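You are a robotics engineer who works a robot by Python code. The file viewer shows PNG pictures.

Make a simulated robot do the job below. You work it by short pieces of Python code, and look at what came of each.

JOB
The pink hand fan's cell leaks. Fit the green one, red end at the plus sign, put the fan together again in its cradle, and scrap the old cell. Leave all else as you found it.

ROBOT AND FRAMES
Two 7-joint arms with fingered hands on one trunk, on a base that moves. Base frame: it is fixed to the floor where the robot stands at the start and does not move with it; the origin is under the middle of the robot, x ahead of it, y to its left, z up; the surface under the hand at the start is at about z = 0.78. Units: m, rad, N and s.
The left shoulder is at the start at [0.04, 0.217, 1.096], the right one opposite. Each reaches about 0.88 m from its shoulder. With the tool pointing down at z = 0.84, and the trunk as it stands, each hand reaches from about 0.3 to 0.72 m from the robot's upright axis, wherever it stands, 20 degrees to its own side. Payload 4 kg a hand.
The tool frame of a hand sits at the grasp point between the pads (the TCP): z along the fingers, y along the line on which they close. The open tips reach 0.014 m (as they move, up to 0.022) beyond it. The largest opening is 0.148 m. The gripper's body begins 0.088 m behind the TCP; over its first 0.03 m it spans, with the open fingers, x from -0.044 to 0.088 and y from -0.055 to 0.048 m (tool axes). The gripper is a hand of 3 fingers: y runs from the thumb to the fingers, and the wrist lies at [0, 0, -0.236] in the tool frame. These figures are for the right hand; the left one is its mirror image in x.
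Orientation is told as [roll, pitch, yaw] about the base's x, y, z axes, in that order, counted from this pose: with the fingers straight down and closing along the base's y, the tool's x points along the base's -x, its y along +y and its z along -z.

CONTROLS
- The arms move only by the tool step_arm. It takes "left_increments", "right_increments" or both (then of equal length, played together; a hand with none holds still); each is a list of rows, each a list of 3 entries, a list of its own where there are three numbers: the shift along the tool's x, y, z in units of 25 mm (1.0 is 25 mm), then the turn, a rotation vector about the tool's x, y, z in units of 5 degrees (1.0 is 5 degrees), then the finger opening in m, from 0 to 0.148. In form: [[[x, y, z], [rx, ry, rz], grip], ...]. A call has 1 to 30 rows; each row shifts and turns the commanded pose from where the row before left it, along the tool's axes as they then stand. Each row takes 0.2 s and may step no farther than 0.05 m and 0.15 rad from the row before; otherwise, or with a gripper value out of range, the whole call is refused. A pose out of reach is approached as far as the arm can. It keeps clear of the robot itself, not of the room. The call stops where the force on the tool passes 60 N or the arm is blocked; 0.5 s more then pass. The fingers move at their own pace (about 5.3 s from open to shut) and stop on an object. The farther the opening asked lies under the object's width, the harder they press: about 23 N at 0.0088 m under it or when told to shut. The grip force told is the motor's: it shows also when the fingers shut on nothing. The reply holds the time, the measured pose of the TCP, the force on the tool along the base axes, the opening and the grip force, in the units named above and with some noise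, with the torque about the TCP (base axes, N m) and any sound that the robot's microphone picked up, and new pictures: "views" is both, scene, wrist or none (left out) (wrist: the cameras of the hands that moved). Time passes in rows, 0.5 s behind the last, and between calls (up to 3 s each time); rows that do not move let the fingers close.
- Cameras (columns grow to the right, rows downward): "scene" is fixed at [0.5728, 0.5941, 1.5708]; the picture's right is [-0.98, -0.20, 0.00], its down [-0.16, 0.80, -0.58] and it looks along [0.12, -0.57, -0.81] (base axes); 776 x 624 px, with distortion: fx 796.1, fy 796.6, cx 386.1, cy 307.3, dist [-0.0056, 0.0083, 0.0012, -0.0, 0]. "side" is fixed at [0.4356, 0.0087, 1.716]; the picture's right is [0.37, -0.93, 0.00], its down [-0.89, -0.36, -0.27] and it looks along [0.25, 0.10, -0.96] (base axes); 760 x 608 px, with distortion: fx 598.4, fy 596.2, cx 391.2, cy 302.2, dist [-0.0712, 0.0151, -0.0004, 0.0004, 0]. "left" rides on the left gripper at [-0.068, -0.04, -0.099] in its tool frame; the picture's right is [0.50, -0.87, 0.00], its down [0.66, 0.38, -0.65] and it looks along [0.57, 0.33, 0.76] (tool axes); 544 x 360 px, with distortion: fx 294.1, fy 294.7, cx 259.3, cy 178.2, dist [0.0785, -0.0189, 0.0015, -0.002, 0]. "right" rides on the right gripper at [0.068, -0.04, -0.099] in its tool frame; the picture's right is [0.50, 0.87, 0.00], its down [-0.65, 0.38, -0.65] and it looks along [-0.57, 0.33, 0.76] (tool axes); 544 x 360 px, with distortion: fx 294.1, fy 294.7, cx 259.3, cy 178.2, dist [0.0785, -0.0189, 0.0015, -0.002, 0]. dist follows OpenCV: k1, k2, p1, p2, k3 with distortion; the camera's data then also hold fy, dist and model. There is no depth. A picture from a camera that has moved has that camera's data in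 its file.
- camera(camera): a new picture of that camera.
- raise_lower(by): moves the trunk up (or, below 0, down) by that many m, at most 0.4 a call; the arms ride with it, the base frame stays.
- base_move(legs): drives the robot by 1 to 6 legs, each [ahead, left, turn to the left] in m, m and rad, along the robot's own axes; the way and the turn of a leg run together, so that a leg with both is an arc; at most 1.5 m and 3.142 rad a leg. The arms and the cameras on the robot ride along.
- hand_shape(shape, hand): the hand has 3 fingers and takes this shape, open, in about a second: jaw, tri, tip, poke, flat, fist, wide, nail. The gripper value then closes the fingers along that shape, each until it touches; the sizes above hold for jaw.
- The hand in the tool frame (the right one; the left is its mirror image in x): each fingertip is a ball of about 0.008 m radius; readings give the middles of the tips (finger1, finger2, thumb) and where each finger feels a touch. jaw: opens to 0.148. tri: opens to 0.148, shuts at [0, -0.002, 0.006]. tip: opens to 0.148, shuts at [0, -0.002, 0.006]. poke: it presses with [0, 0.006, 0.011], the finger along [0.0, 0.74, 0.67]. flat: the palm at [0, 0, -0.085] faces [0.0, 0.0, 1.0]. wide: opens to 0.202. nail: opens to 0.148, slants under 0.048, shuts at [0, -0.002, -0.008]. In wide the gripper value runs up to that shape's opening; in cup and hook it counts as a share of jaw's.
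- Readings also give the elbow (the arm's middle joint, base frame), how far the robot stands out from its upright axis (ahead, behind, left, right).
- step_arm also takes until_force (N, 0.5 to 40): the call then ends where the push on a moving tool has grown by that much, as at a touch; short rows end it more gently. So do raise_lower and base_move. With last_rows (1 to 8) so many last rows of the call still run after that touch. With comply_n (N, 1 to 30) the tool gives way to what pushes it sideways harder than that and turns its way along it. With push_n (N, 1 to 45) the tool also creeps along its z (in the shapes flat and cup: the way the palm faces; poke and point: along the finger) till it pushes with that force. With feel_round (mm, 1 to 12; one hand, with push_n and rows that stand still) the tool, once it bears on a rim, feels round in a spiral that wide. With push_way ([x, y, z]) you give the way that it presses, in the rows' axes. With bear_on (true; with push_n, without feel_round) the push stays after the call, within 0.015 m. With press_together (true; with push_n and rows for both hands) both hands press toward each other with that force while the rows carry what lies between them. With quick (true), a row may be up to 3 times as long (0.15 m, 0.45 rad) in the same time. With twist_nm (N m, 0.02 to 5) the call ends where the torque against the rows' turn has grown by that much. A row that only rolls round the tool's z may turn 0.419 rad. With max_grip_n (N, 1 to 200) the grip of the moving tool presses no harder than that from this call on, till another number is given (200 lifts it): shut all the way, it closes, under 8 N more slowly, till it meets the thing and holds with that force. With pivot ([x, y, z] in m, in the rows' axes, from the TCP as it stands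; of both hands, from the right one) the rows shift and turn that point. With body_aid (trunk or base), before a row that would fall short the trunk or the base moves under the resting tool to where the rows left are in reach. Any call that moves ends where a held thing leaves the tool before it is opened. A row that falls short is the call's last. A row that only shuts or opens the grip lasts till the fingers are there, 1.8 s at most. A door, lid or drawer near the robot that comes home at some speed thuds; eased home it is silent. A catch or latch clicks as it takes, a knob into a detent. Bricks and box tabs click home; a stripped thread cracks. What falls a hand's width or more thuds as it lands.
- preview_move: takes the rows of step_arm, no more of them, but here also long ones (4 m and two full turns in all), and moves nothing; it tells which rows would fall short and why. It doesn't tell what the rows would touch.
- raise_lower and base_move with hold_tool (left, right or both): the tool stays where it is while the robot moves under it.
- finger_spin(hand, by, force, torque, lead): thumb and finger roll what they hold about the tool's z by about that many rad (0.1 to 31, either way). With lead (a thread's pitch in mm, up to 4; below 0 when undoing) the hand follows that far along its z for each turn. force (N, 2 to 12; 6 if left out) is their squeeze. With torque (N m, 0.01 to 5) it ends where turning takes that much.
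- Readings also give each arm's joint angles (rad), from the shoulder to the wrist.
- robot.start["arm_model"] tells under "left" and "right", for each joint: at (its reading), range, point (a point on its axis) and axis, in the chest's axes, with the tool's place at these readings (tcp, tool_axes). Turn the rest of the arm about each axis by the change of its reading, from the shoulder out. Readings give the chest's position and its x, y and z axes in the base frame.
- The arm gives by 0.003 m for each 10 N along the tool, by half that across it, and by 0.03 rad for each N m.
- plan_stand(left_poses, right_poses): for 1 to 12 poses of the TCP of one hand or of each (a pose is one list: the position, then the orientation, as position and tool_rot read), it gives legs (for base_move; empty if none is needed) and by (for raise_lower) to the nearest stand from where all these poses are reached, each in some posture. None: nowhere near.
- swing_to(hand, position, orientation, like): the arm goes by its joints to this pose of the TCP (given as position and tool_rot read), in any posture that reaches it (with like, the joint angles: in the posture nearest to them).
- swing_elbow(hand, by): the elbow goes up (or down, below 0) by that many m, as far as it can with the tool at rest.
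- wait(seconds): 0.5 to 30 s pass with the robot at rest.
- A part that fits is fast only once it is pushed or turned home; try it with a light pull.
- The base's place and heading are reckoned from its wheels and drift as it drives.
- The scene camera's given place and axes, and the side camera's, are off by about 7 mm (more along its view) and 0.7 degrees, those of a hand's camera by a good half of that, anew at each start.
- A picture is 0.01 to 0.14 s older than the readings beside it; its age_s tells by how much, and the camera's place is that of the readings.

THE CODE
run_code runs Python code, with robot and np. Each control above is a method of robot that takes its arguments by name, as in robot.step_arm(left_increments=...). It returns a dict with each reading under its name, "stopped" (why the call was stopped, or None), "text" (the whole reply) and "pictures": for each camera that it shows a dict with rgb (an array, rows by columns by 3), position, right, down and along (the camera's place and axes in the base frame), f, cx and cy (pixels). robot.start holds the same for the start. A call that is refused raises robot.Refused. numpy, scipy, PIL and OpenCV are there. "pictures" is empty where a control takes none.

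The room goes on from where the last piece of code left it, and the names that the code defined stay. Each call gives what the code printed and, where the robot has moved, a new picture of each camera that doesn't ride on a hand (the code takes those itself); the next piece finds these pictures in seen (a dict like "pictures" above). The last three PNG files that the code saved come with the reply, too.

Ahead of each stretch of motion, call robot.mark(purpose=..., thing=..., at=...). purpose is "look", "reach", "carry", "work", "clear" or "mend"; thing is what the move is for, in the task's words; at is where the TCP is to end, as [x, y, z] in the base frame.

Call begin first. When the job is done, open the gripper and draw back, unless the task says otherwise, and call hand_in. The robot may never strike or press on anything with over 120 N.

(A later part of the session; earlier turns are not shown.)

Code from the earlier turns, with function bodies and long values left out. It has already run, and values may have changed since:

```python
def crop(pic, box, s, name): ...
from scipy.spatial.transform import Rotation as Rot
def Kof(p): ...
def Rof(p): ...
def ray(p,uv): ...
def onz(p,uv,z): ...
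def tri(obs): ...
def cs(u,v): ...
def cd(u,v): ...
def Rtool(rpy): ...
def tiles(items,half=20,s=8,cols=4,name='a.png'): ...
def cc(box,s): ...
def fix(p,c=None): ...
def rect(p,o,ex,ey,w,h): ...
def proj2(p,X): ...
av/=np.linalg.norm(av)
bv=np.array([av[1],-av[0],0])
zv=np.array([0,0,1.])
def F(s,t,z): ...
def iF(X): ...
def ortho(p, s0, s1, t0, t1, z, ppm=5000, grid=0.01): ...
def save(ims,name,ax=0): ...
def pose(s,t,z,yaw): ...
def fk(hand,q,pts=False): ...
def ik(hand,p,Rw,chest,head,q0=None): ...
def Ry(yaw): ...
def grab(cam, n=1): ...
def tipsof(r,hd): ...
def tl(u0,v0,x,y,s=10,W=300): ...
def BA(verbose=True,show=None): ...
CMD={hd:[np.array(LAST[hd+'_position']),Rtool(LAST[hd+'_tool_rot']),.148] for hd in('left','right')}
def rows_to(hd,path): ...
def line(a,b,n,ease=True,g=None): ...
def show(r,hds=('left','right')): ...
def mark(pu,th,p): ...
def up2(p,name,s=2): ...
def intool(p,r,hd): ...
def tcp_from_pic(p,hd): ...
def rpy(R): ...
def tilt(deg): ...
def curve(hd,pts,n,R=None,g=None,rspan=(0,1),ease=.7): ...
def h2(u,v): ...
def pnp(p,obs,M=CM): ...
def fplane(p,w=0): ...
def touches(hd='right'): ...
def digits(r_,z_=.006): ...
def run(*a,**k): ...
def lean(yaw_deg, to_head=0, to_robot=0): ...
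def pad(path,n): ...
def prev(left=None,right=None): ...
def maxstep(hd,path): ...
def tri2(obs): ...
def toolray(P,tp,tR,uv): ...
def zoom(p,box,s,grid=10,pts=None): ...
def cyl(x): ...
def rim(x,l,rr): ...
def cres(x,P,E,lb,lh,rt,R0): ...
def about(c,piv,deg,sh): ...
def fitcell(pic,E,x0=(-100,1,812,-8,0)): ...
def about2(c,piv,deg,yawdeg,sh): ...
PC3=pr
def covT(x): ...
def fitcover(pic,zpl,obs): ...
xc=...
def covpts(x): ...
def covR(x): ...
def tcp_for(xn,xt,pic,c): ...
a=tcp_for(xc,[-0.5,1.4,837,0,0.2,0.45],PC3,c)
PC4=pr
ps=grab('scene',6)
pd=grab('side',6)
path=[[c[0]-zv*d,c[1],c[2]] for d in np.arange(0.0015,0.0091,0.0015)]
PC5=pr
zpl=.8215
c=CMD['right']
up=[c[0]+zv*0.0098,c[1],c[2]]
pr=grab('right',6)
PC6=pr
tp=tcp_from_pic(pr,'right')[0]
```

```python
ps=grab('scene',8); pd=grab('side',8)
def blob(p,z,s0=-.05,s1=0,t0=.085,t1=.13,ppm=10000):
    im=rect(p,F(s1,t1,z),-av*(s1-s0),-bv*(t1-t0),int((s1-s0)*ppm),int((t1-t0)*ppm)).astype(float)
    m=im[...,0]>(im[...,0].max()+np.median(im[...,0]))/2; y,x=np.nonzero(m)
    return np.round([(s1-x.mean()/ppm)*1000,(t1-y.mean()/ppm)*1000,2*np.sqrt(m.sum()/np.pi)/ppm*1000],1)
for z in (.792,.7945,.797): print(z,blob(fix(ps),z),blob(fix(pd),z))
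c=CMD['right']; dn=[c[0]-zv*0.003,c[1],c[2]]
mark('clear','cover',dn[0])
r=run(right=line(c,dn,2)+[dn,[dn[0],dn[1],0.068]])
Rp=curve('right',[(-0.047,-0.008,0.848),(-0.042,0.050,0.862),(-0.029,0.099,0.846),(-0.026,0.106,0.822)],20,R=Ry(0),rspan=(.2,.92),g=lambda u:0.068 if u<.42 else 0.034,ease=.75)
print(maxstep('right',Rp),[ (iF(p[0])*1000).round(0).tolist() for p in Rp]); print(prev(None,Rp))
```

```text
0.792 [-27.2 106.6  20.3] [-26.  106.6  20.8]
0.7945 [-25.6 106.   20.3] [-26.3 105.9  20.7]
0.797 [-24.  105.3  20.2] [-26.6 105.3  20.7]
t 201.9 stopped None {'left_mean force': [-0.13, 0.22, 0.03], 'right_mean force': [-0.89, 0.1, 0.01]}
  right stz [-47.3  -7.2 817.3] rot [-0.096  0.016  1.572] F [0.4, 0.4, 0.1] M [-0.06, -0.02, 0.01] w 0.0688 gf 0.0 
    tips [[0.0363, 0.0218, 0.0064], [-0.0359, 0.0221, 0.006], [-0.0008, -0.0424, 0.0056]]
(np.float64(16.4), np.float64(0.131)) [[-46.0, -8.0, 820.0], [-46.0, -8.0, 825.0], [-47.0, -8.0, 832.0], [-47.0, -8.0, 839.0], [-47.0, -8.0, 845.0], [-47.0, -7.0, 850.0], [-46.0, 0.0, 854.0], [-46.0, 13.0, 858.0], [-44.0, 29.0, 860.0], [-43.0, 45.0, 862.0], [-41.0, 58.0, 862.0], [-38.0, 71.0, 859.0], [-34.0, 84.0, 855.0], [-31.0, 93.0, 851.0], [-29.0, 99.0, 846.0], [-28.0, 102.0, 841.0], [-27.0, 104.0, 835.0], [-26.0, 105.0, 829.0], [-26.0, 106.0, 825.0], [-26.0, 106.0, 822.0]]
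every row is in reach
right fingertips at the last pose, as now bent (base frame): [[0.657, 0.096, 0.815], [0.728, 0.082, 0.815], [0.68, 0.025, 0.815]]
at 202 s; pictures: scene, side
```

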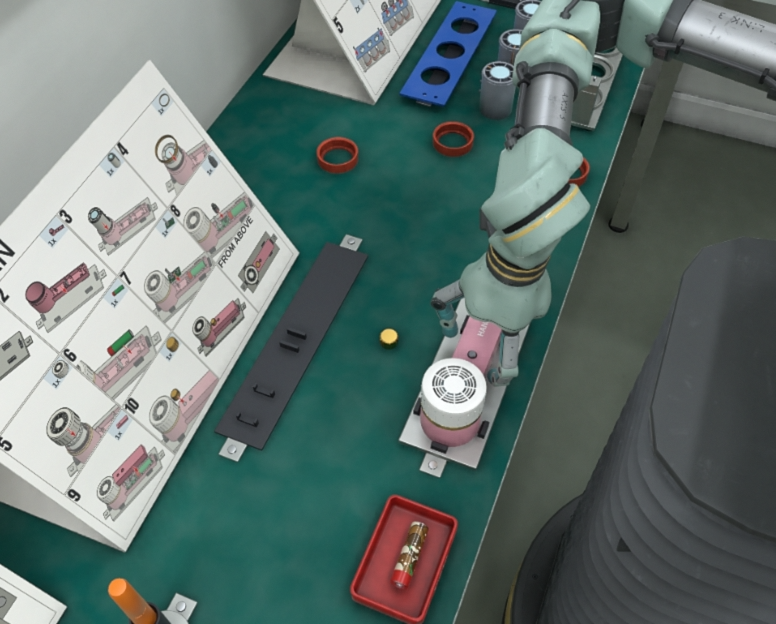

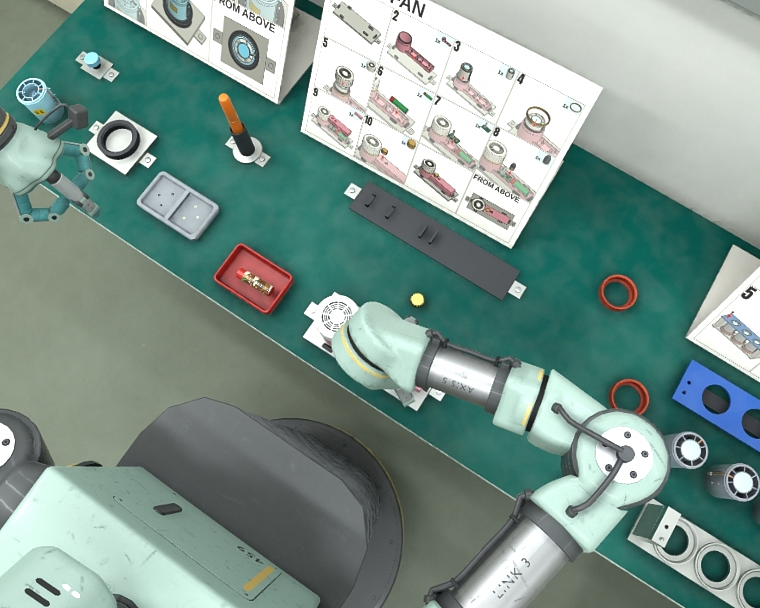

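```python
Rp=curve('right',[(-0.050,-0.008,0.850),(-0.048,0.050,0.866),(-0.030,0.099,0.846),(-0.026,0.106,0.818)],20,R=Ry(0),rspan=(.24,.96),g=lambda u:0.068 if u<.33 else 0.034,ease=.75)
print(maxstep('right',Rp))
mark('reach','knob',F(-0.026,0.106,0.7975))
r=run(right=Rp)
pr=grab('right',6); PK0=pr; up2(pr,'c.png')
tp=tcp_from_pic(pr,'right')[0]; print(iF(tp),iF(fix(pr)['position']))
save([ortho(fix(pr),-.056,.004,.076,.136,z,10000,grid=.005) for z in (0.794,0.780)],'b.png',1)
ps=grab('scene',8); pd=grab('side',8); PS_COV,PD_COV=ps,pd
save([ortho(fix(ps),-.125,.095,-.04,.04,0.8215,6000),ortho(fix(pd),-.125,.095,-.04,.04,0.8215,6000)],'a.png',0)
```

```text
(np.float64(17.1), np.float64(0.131))
t 206.3 stopped None {}
  right stz [-25.3 106.9 816.2] rot [-0.002 -0.003 -0.003] F [-0.1, 0.1, -0.2] M [0.0, 0.0, 0.03] w 0.033 gf 0.1 
    tips [[0.0207, 0.0118, 0.0062], [-0.0216, 0.0129, 0.0063], [0.0006, -0.0248, 0.0055]]
[-0.028   0.107   0.8175] [-0.0613  0.04    0.9167]
at 206 s; pictures: scene, side, c.png, b.png, a.png
```

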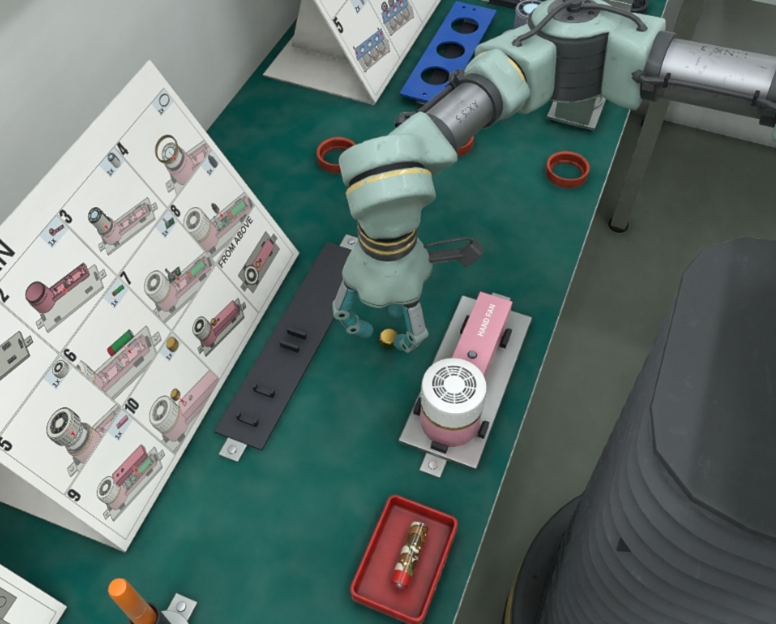

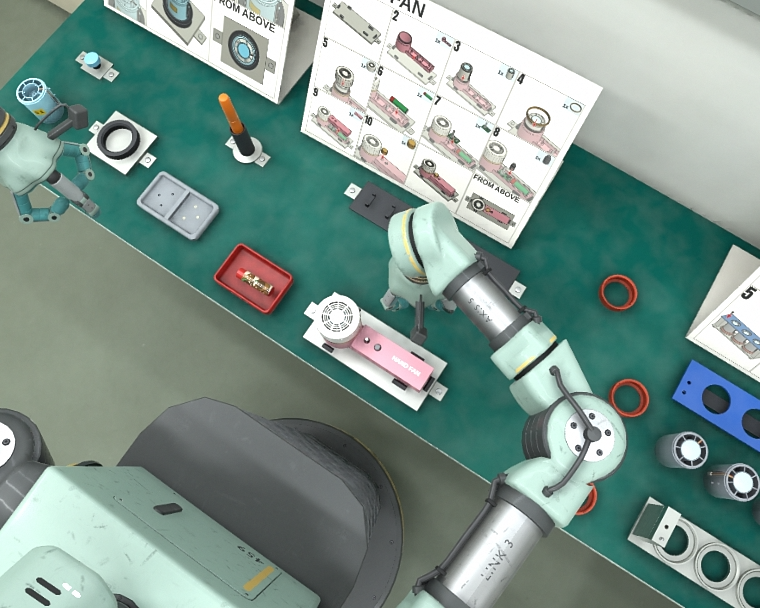

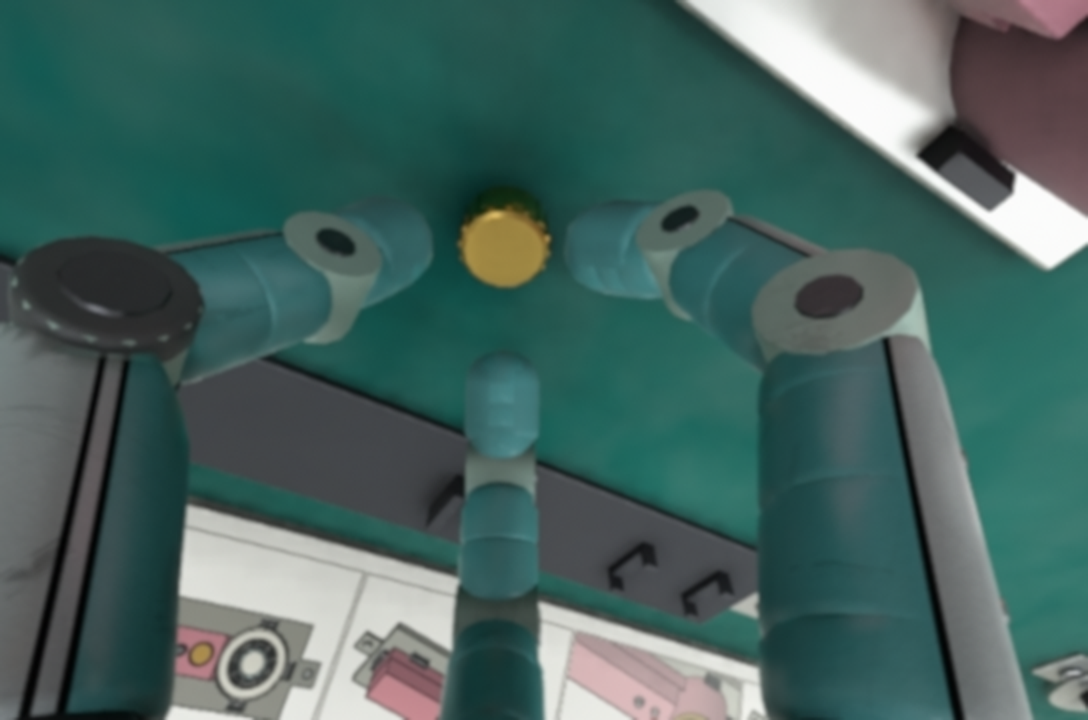

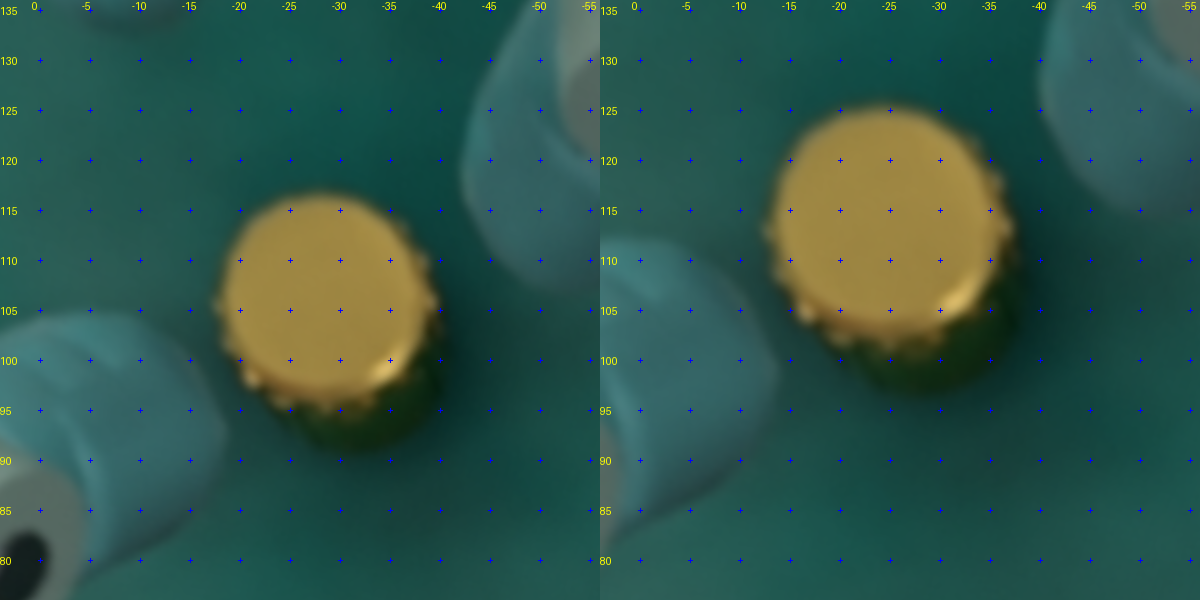

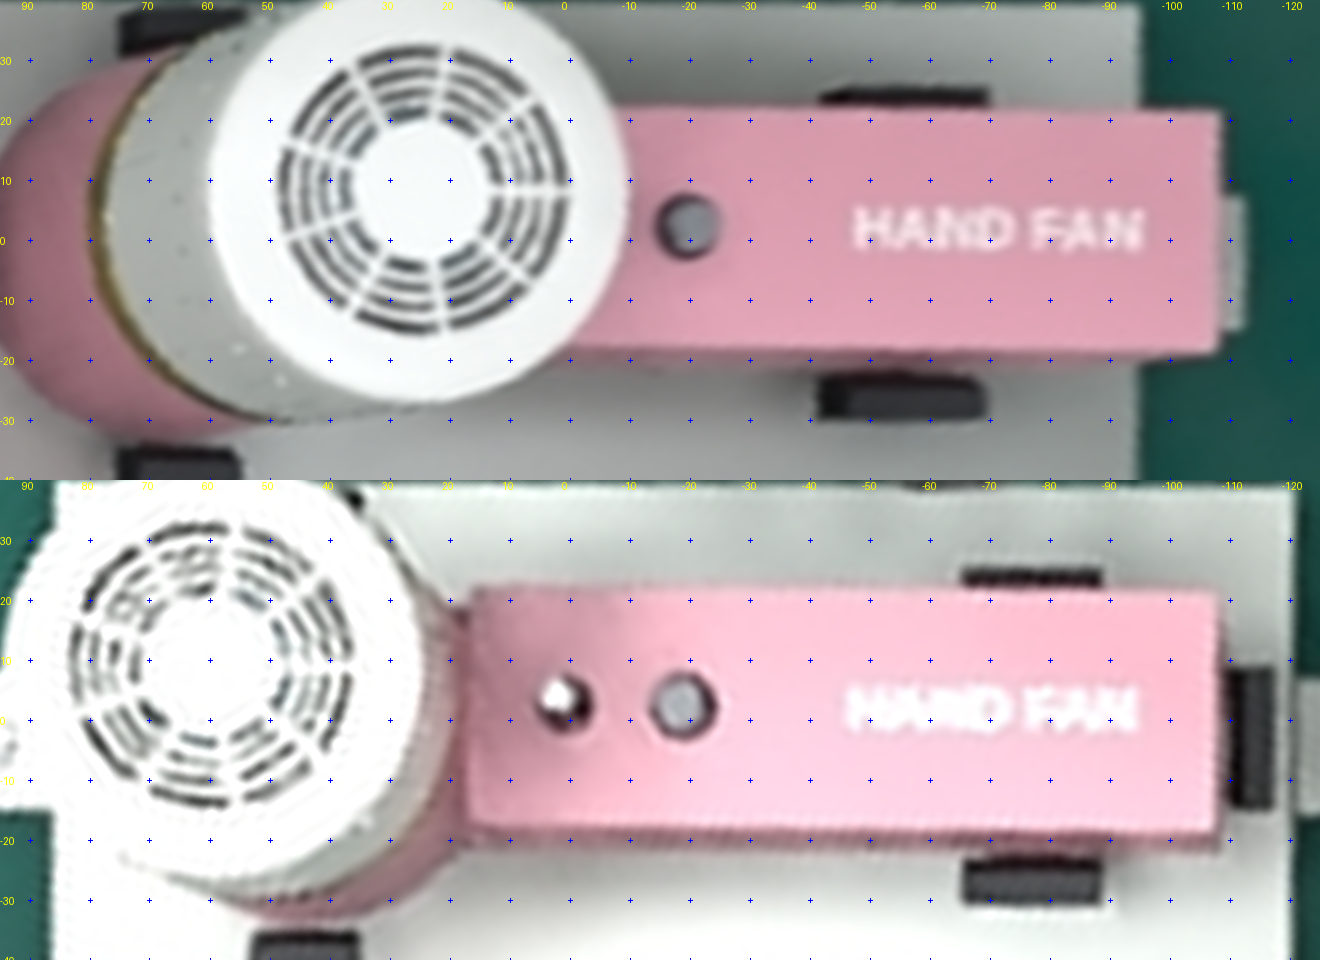

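```python
c=CMD['right']; pk=c[0]-zv*0.0202-bv*0.0003
mark('reach','knob',pk)
r=run(right=line(c,[pk,c[1],0.034],5)+[[pk,c[1],0.012]]*2,max_grip_n=14)
pr=grab('right',6); PK1=pr; up2(pr,'c.png')
tp=tcp_from_pic(pr,'right')[0]; print(iF(tp),iF(fix(pr)['position']))
save([ortho(fix(pr),-.056,.004,.076,.136,z,10000,grid=.005) for z in (0.794,0.780)],'b.png',1)
```

```text
t 209.0 stopped None {'left_mean force': [0.13, 0.3, 0.17], 'right_mean force': [0.05, -0.36, 0.1], 'right_touch': [[0.0097, 0.0047, 0.0029], [-0.0085, 0.0062, 0.0038], [0.0, -0.0108, 0.0043]]}
  right stz [-26.3 105.8 798.1] rot [-0.002 -0.001 -0.001] F [0.4, 0.2, -0.2] M [0.04, -0.01, 0.03] w 0.0234 gf 14.1 
    tips [[0.0129, 0.0064, 0.0043], [-0.013, 0.0074, 0.0043], [0.0001, -0.0163, 0.0035]]
[-0.0266  0.106   0.7976] [-0.0598  0.0392  0.8969]
at 209 s; pictures: scene, side, c.png, b.png
```

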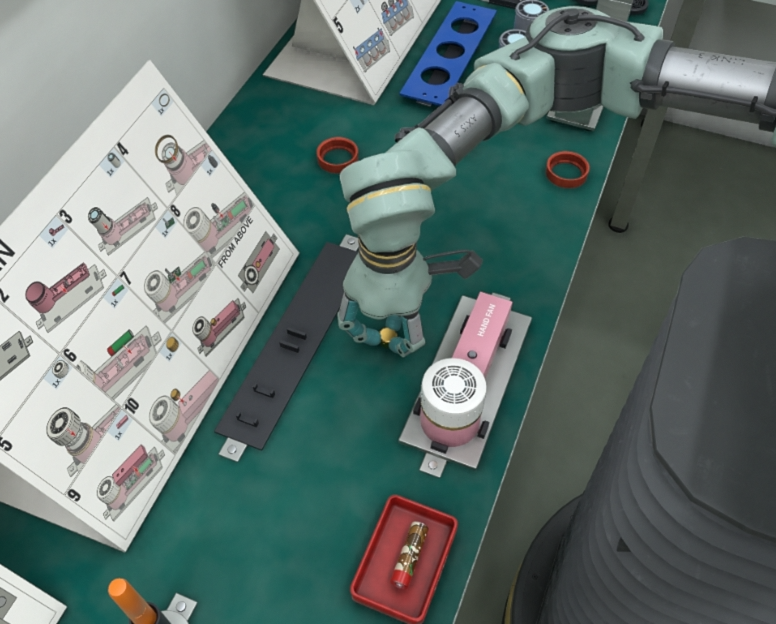

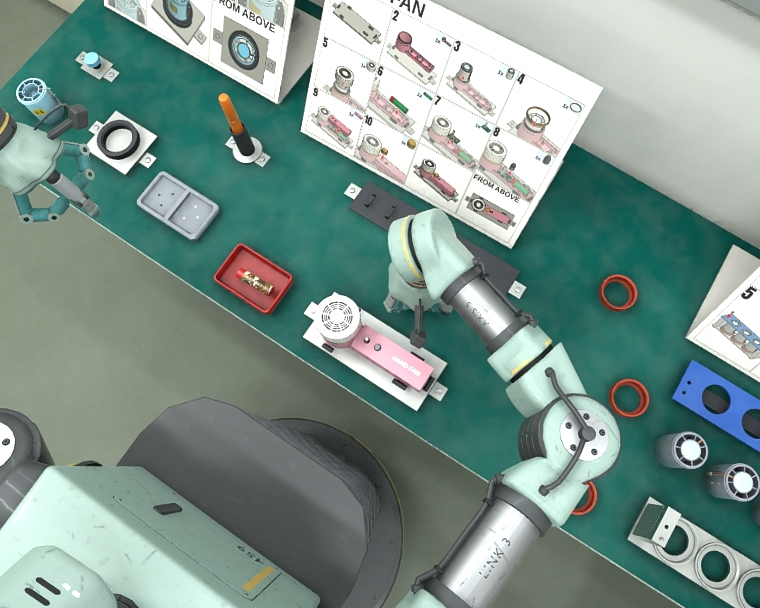

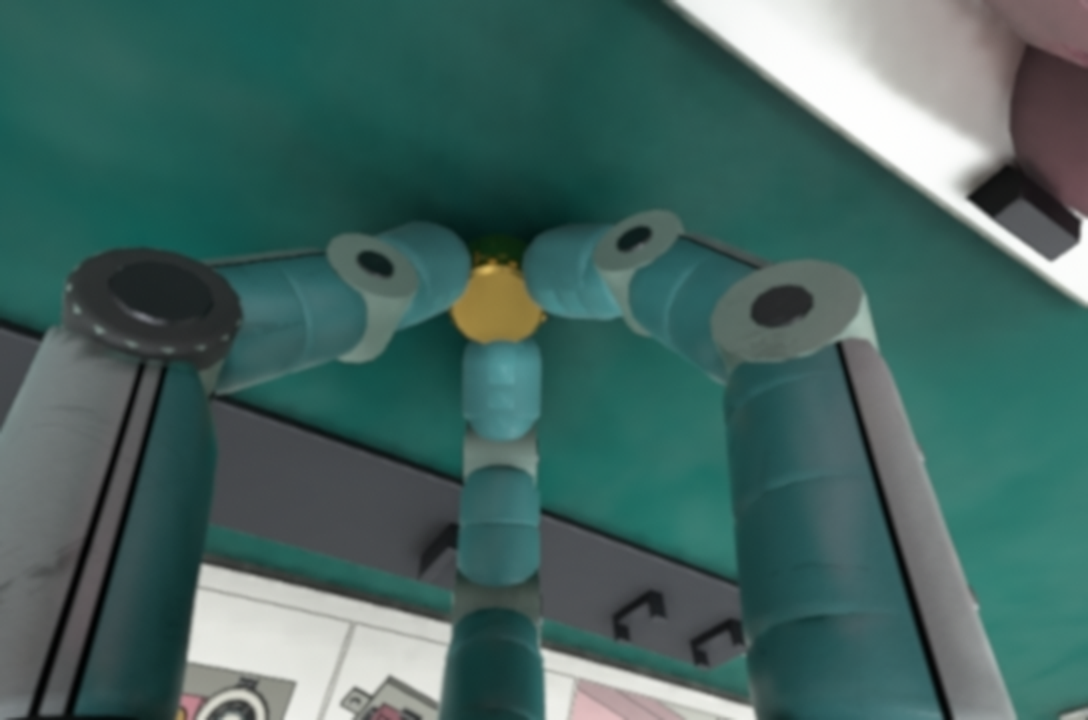

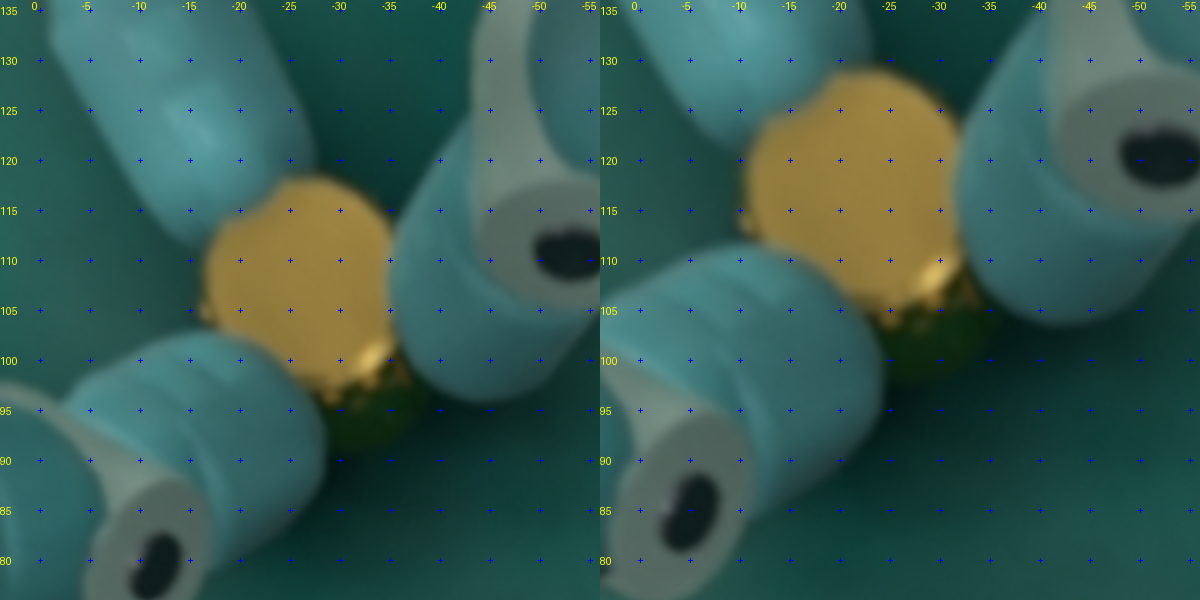

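```python
Rp=curve('right',[(-0.026,0.102,0.826),(-0.022,0.045,0.860),(-0.012,0.0045,0.857),(0.0005,0.0022,0.8505)],17,ease=.9)
print(maxstep('right',Rp),[ (iF(p[0])*1000).round(0).tolist() for p in Rp])
mark('carry','knob',F(0.001,0.002,0.838))
r=run(right=Rp)
pr=grab('right',6); PK2=pr; up2(pr,'c.png')
tp=tcp_from_pic(pr,'right')[0]; print(iF(tp),iF(fix(pr)['position']))
save([ortho(fix(pr),-.03,.022,-.026,.026,z,10000,grid=.005) for z in (tp[2]-.0011,tp[2]-.0151,0.8215)],'b.png',1)
save([zoom(pr,(190,70,310,190),8)],'a.png')
```

```text
(np.float64(17.7), np.float64(0.0)) [[-26.0, 106.0, 800.0], [-26.0, 106.0, 804.0], [-26.0, 105.0, 810.0], [-26.0, 104.0, 818.0], [-26.0, 102.0, 826.0], [-26.0, 97.0, 835.0], [-25.0, 85.0, 845.0], [-24.0, 70.0, 853.0], [-23.0, 54.0, 859.0], [-21.0, 40.0, 860.0], [-19.0, 25.0, 859.0], [-16.0, 12.0, 858.0], [-13.0, 5.0, 857.0], [-9.0, 3.0, 856.0], [-5.0, 3.0, 853.0], [-1.0, 2.0, 851.0], [0.0, 2.0, 850.0]]
t 212.9 stopped None {'right_touch': [[0.0074, 0.0042, 0.0038], [-0.0085, 0.0056, 0.0045], [0.0004, -0.0119, 0.004]]}
  right stz [  0.5   2.5 850.1] rot [ 0.002  0.007 -0.004] F [-0.2, 0.2, -0.3] M [-0.02, 0.03, -0.02] w 0.0234 gf 14.2 
    tips [[0.0129, 0.0064, 0.0043], [-0.013, 0.0074, 0.0043], [0.0001, -0.0163, 0.0035]]
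[-0.0006  0.0029  0.8505] [-0.0341 -0.0633  0.9502]
at 213 s; pictures: scene, side, c.png, b.png, a.png
```

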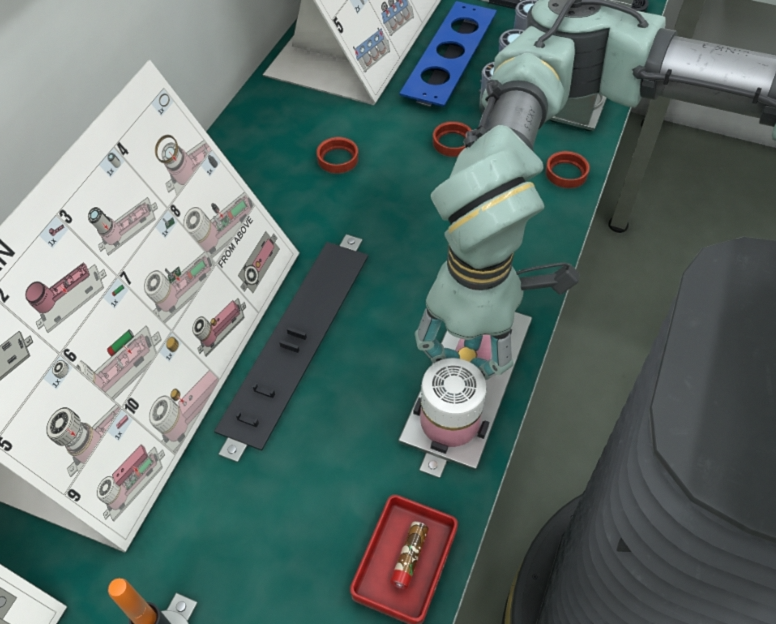

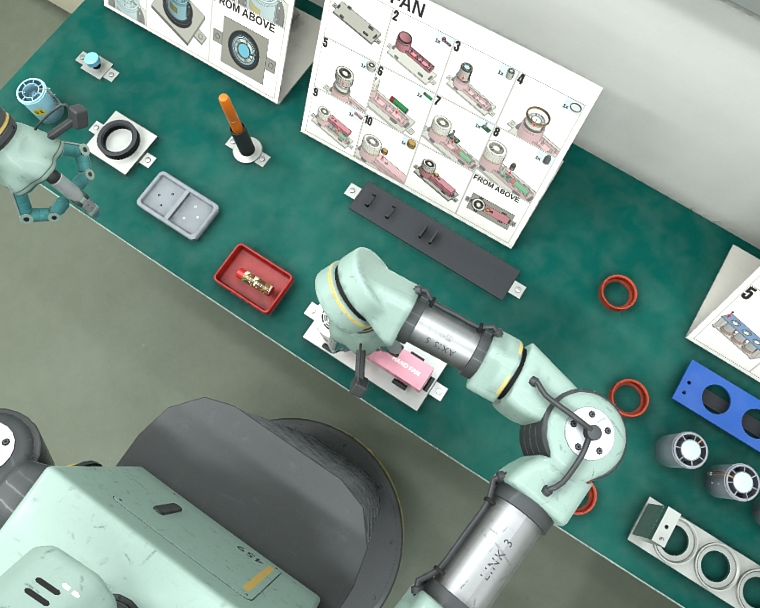

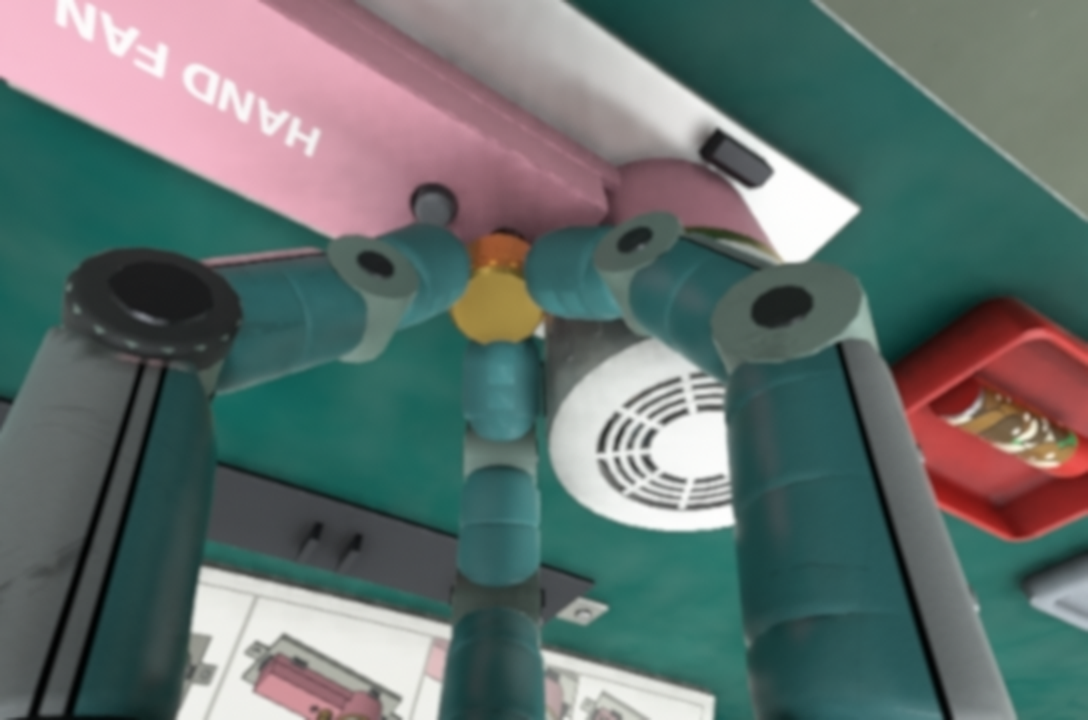

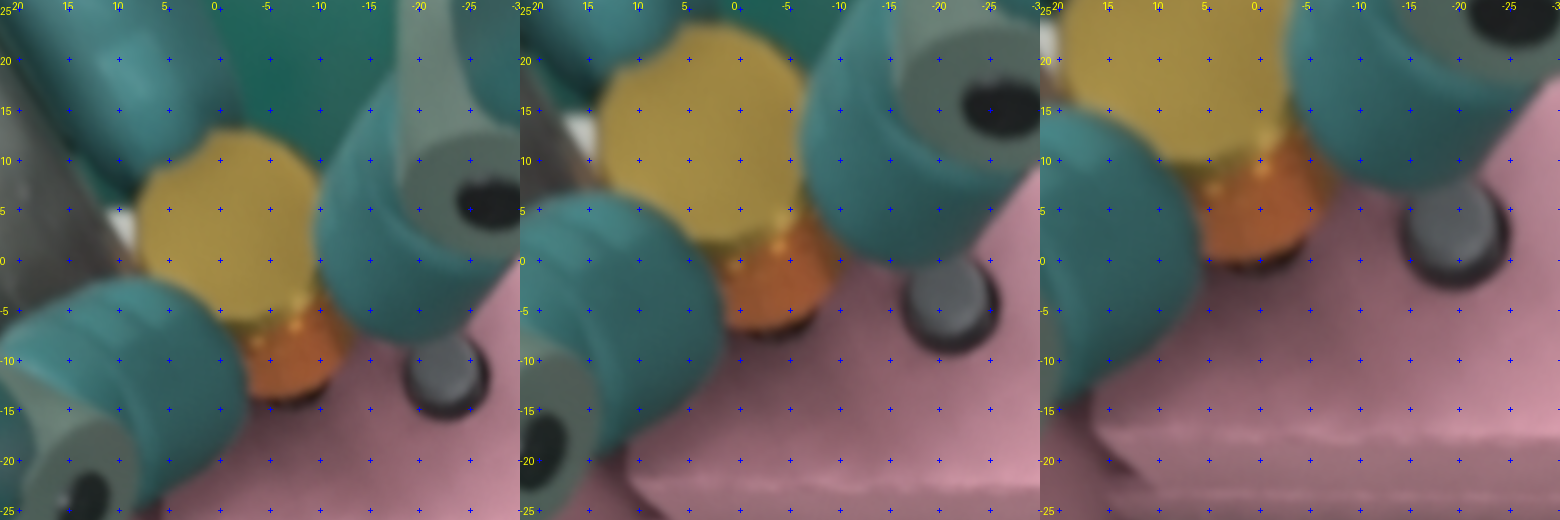

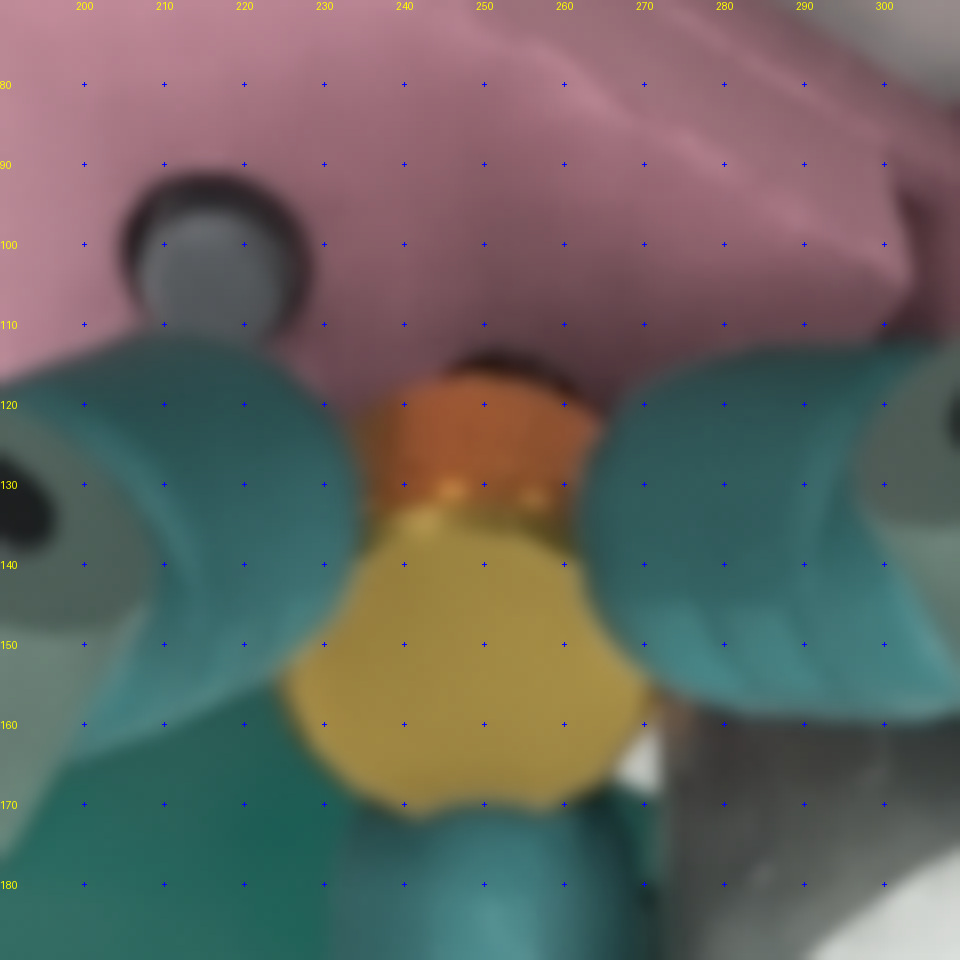

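```python
c=CMD['right']; pa=c[0]+av*0.0017-bv*0.00045
path=[[c[0]+(pa-c[0])*.6-zv*0.0005,c[1],c[2]],[pa-zv*0.0012,c[1],c[2]]]+[[pa-zv*d,c[1],c[2]] for d in np.arange(0.0025,0.0121,0.00136)]
mark('work','knob',path[-1][0])
r=run(right=path,until_force=3.5)
pr=grab('right',6); PK3=pr; up2(pr,'c.png')
tp=tcp_from_pic(pr,'right')[0]; print(iF(tp),iF(CMD['right'][0]))
save([ortho(fix(pr),-.03,.022,-.026,.026,z,10000,grid=.005) for z in (tp[2]-.0011,tp[2]-.0151,0.8215)],'b.png',1)
save([zoom(pr,(190,70,310,190),8)],'a.png')
```

```text
t 215.1 stopped None {'right_touch': [[0.0082, 0.0035, 0.0043], [-0.0087, 0.005, 0.0033], [0.0002, -0.0114, 0.0041]]}
  right stz [  1.8   1.5 838.8] rot [ 0.002  0.006 -0.002] F [-0.8, -0.4, 2.7] M [-0.02, 0.03, 0.0] w 0.0235 gf 13.8 
    tips [[0.0129, 0.0064, 0.0043], [-0.0137, 0.0069, 0.0044], [0.0001, -0.0163, 0.0035]]
[0.0007 0.0022 0.84  ] [0.0022 0.0017 0.8385]
at 215 s; pictures: scene, side, c.png, b.png, a.png
```

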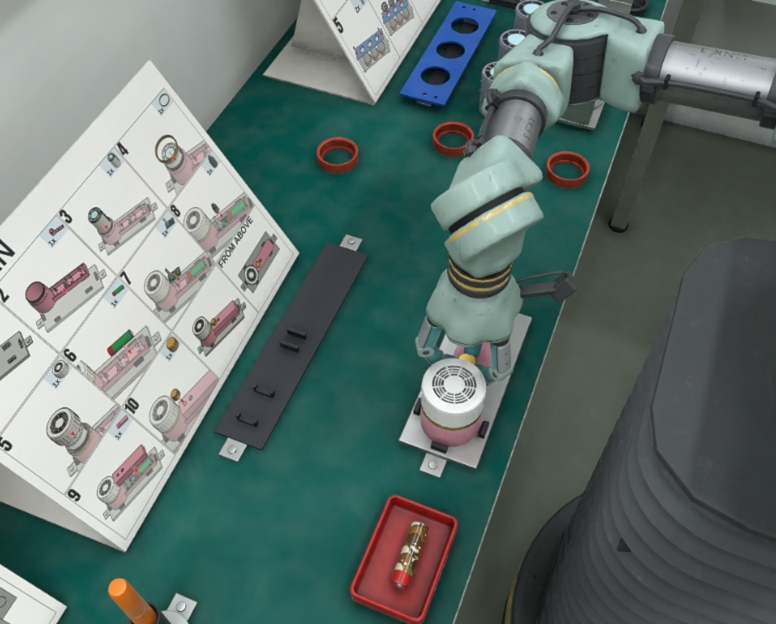

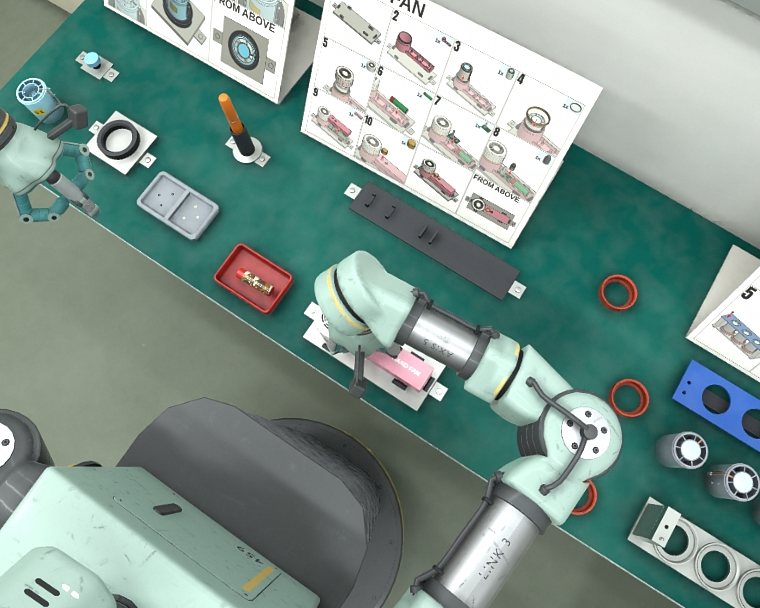

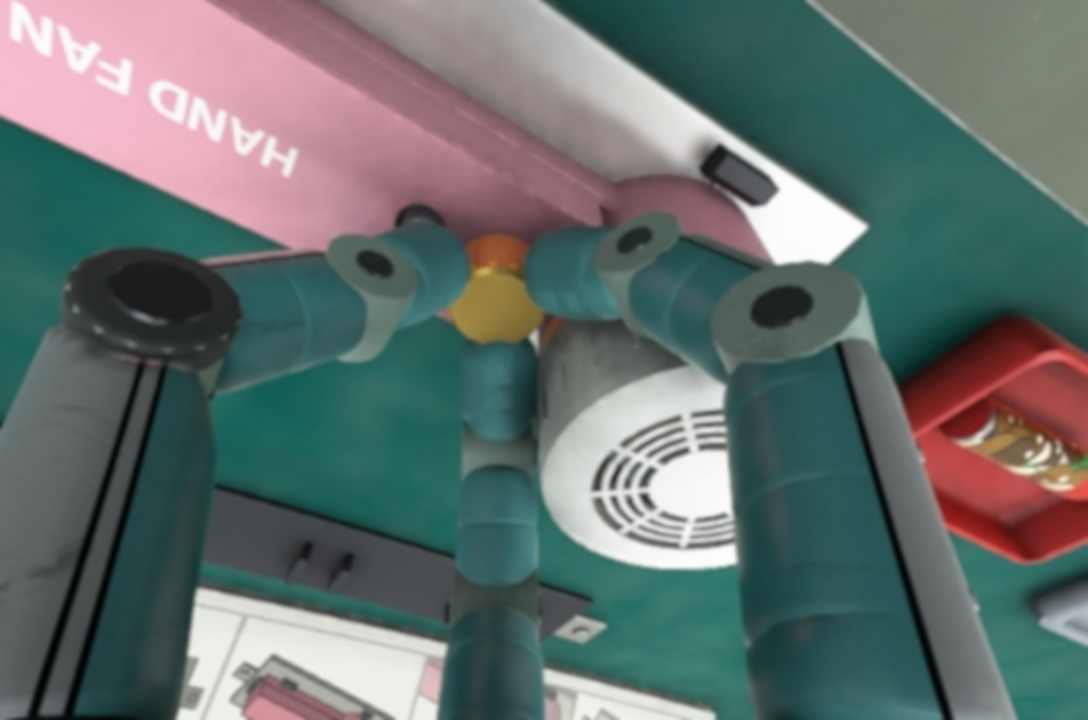

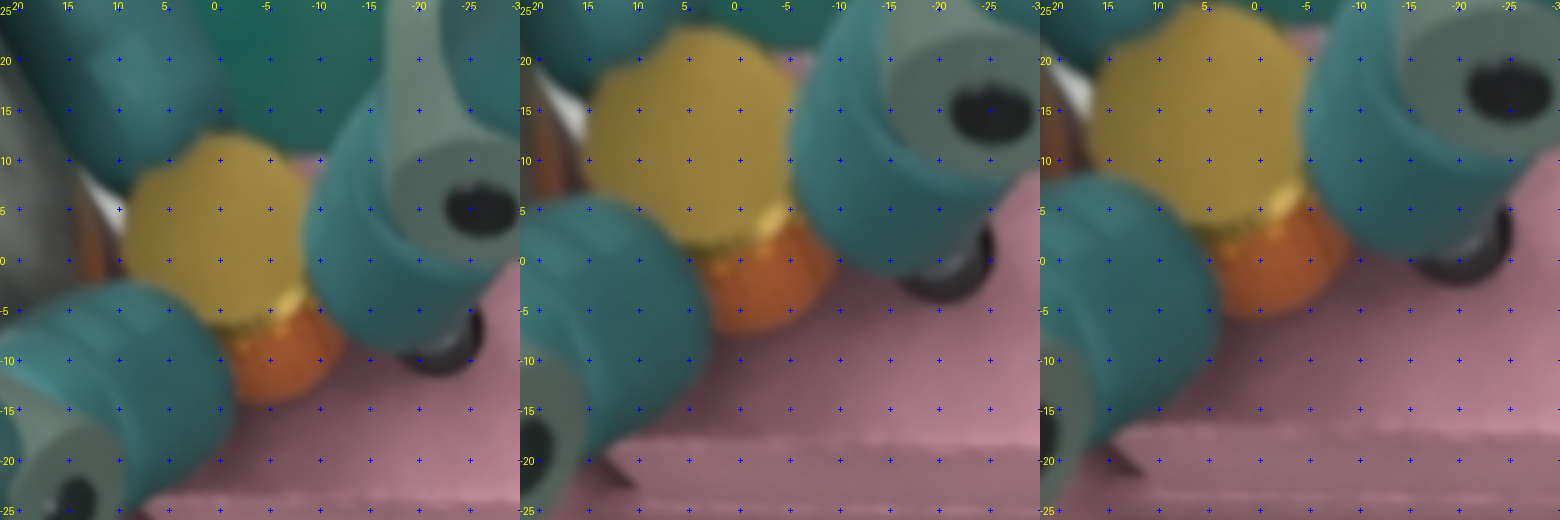

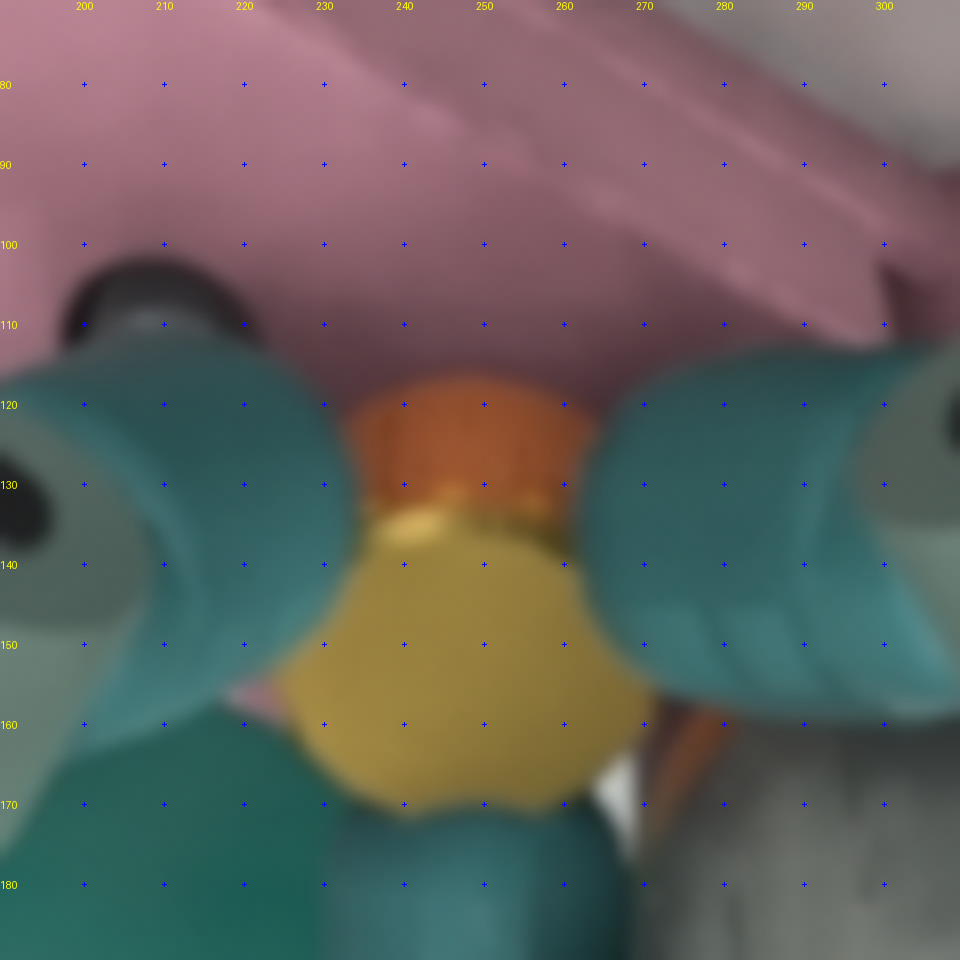

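```python
c=CMD['right']
path=[[c[0]-zv*d,c[1],c[2]] for d in (0.0012,0.0024,0.0036,0.0048,0.006)]
mark('work','knob',c[0]-zv*0.001)
r=run(right=path,until_force=10.0)
pr=grab('right',6); PK4=pr; up2(pr,'c.png')
tp=tcp_from_pic(pr,'right')[0]; print(iF(tp),iF(CMD['right'][0]))
save([zoom(PK3,(190,70,310,190),6),zoom(pr,(190,70,310,190),6)],'a.png',1)
```

```text
t 216.8 stopped stopped in row 5 (right hand): the force on the tool changed by as much as was asked; the commanded pose now lies on the row's line, as far along as the tool got {'right_touch': [[0.0074, 0.0038, 0.0036], [-0.0084, 0.0052, 0.0036], [-0.0006, -0.0109, 0.0043]]}
  right stz [  1.9   1.7 838.5] rot [0.002 0.007 0.   ] F [-0.7, 0.2, 3.9] M [0.0, 0.01, 0.0] w 0.0241 gf 13.4 
    tips [[0.013, 0.0068, 0.003], [-0.0135, 0.0063, 0.0026], [0.0001, -0.0163, 0.0035]]
  EXTRA {'stopped in row 5 (right hand)': "the force on the tool changed by as much as was asked; the commanded pose now lies on the row's line, as far along as the tool got"}
[0.0008 0.0024 0.8396] [0.0019 0.0017 0.8385]
at 217 s; pictures: scene, side, c.png, a.png
```

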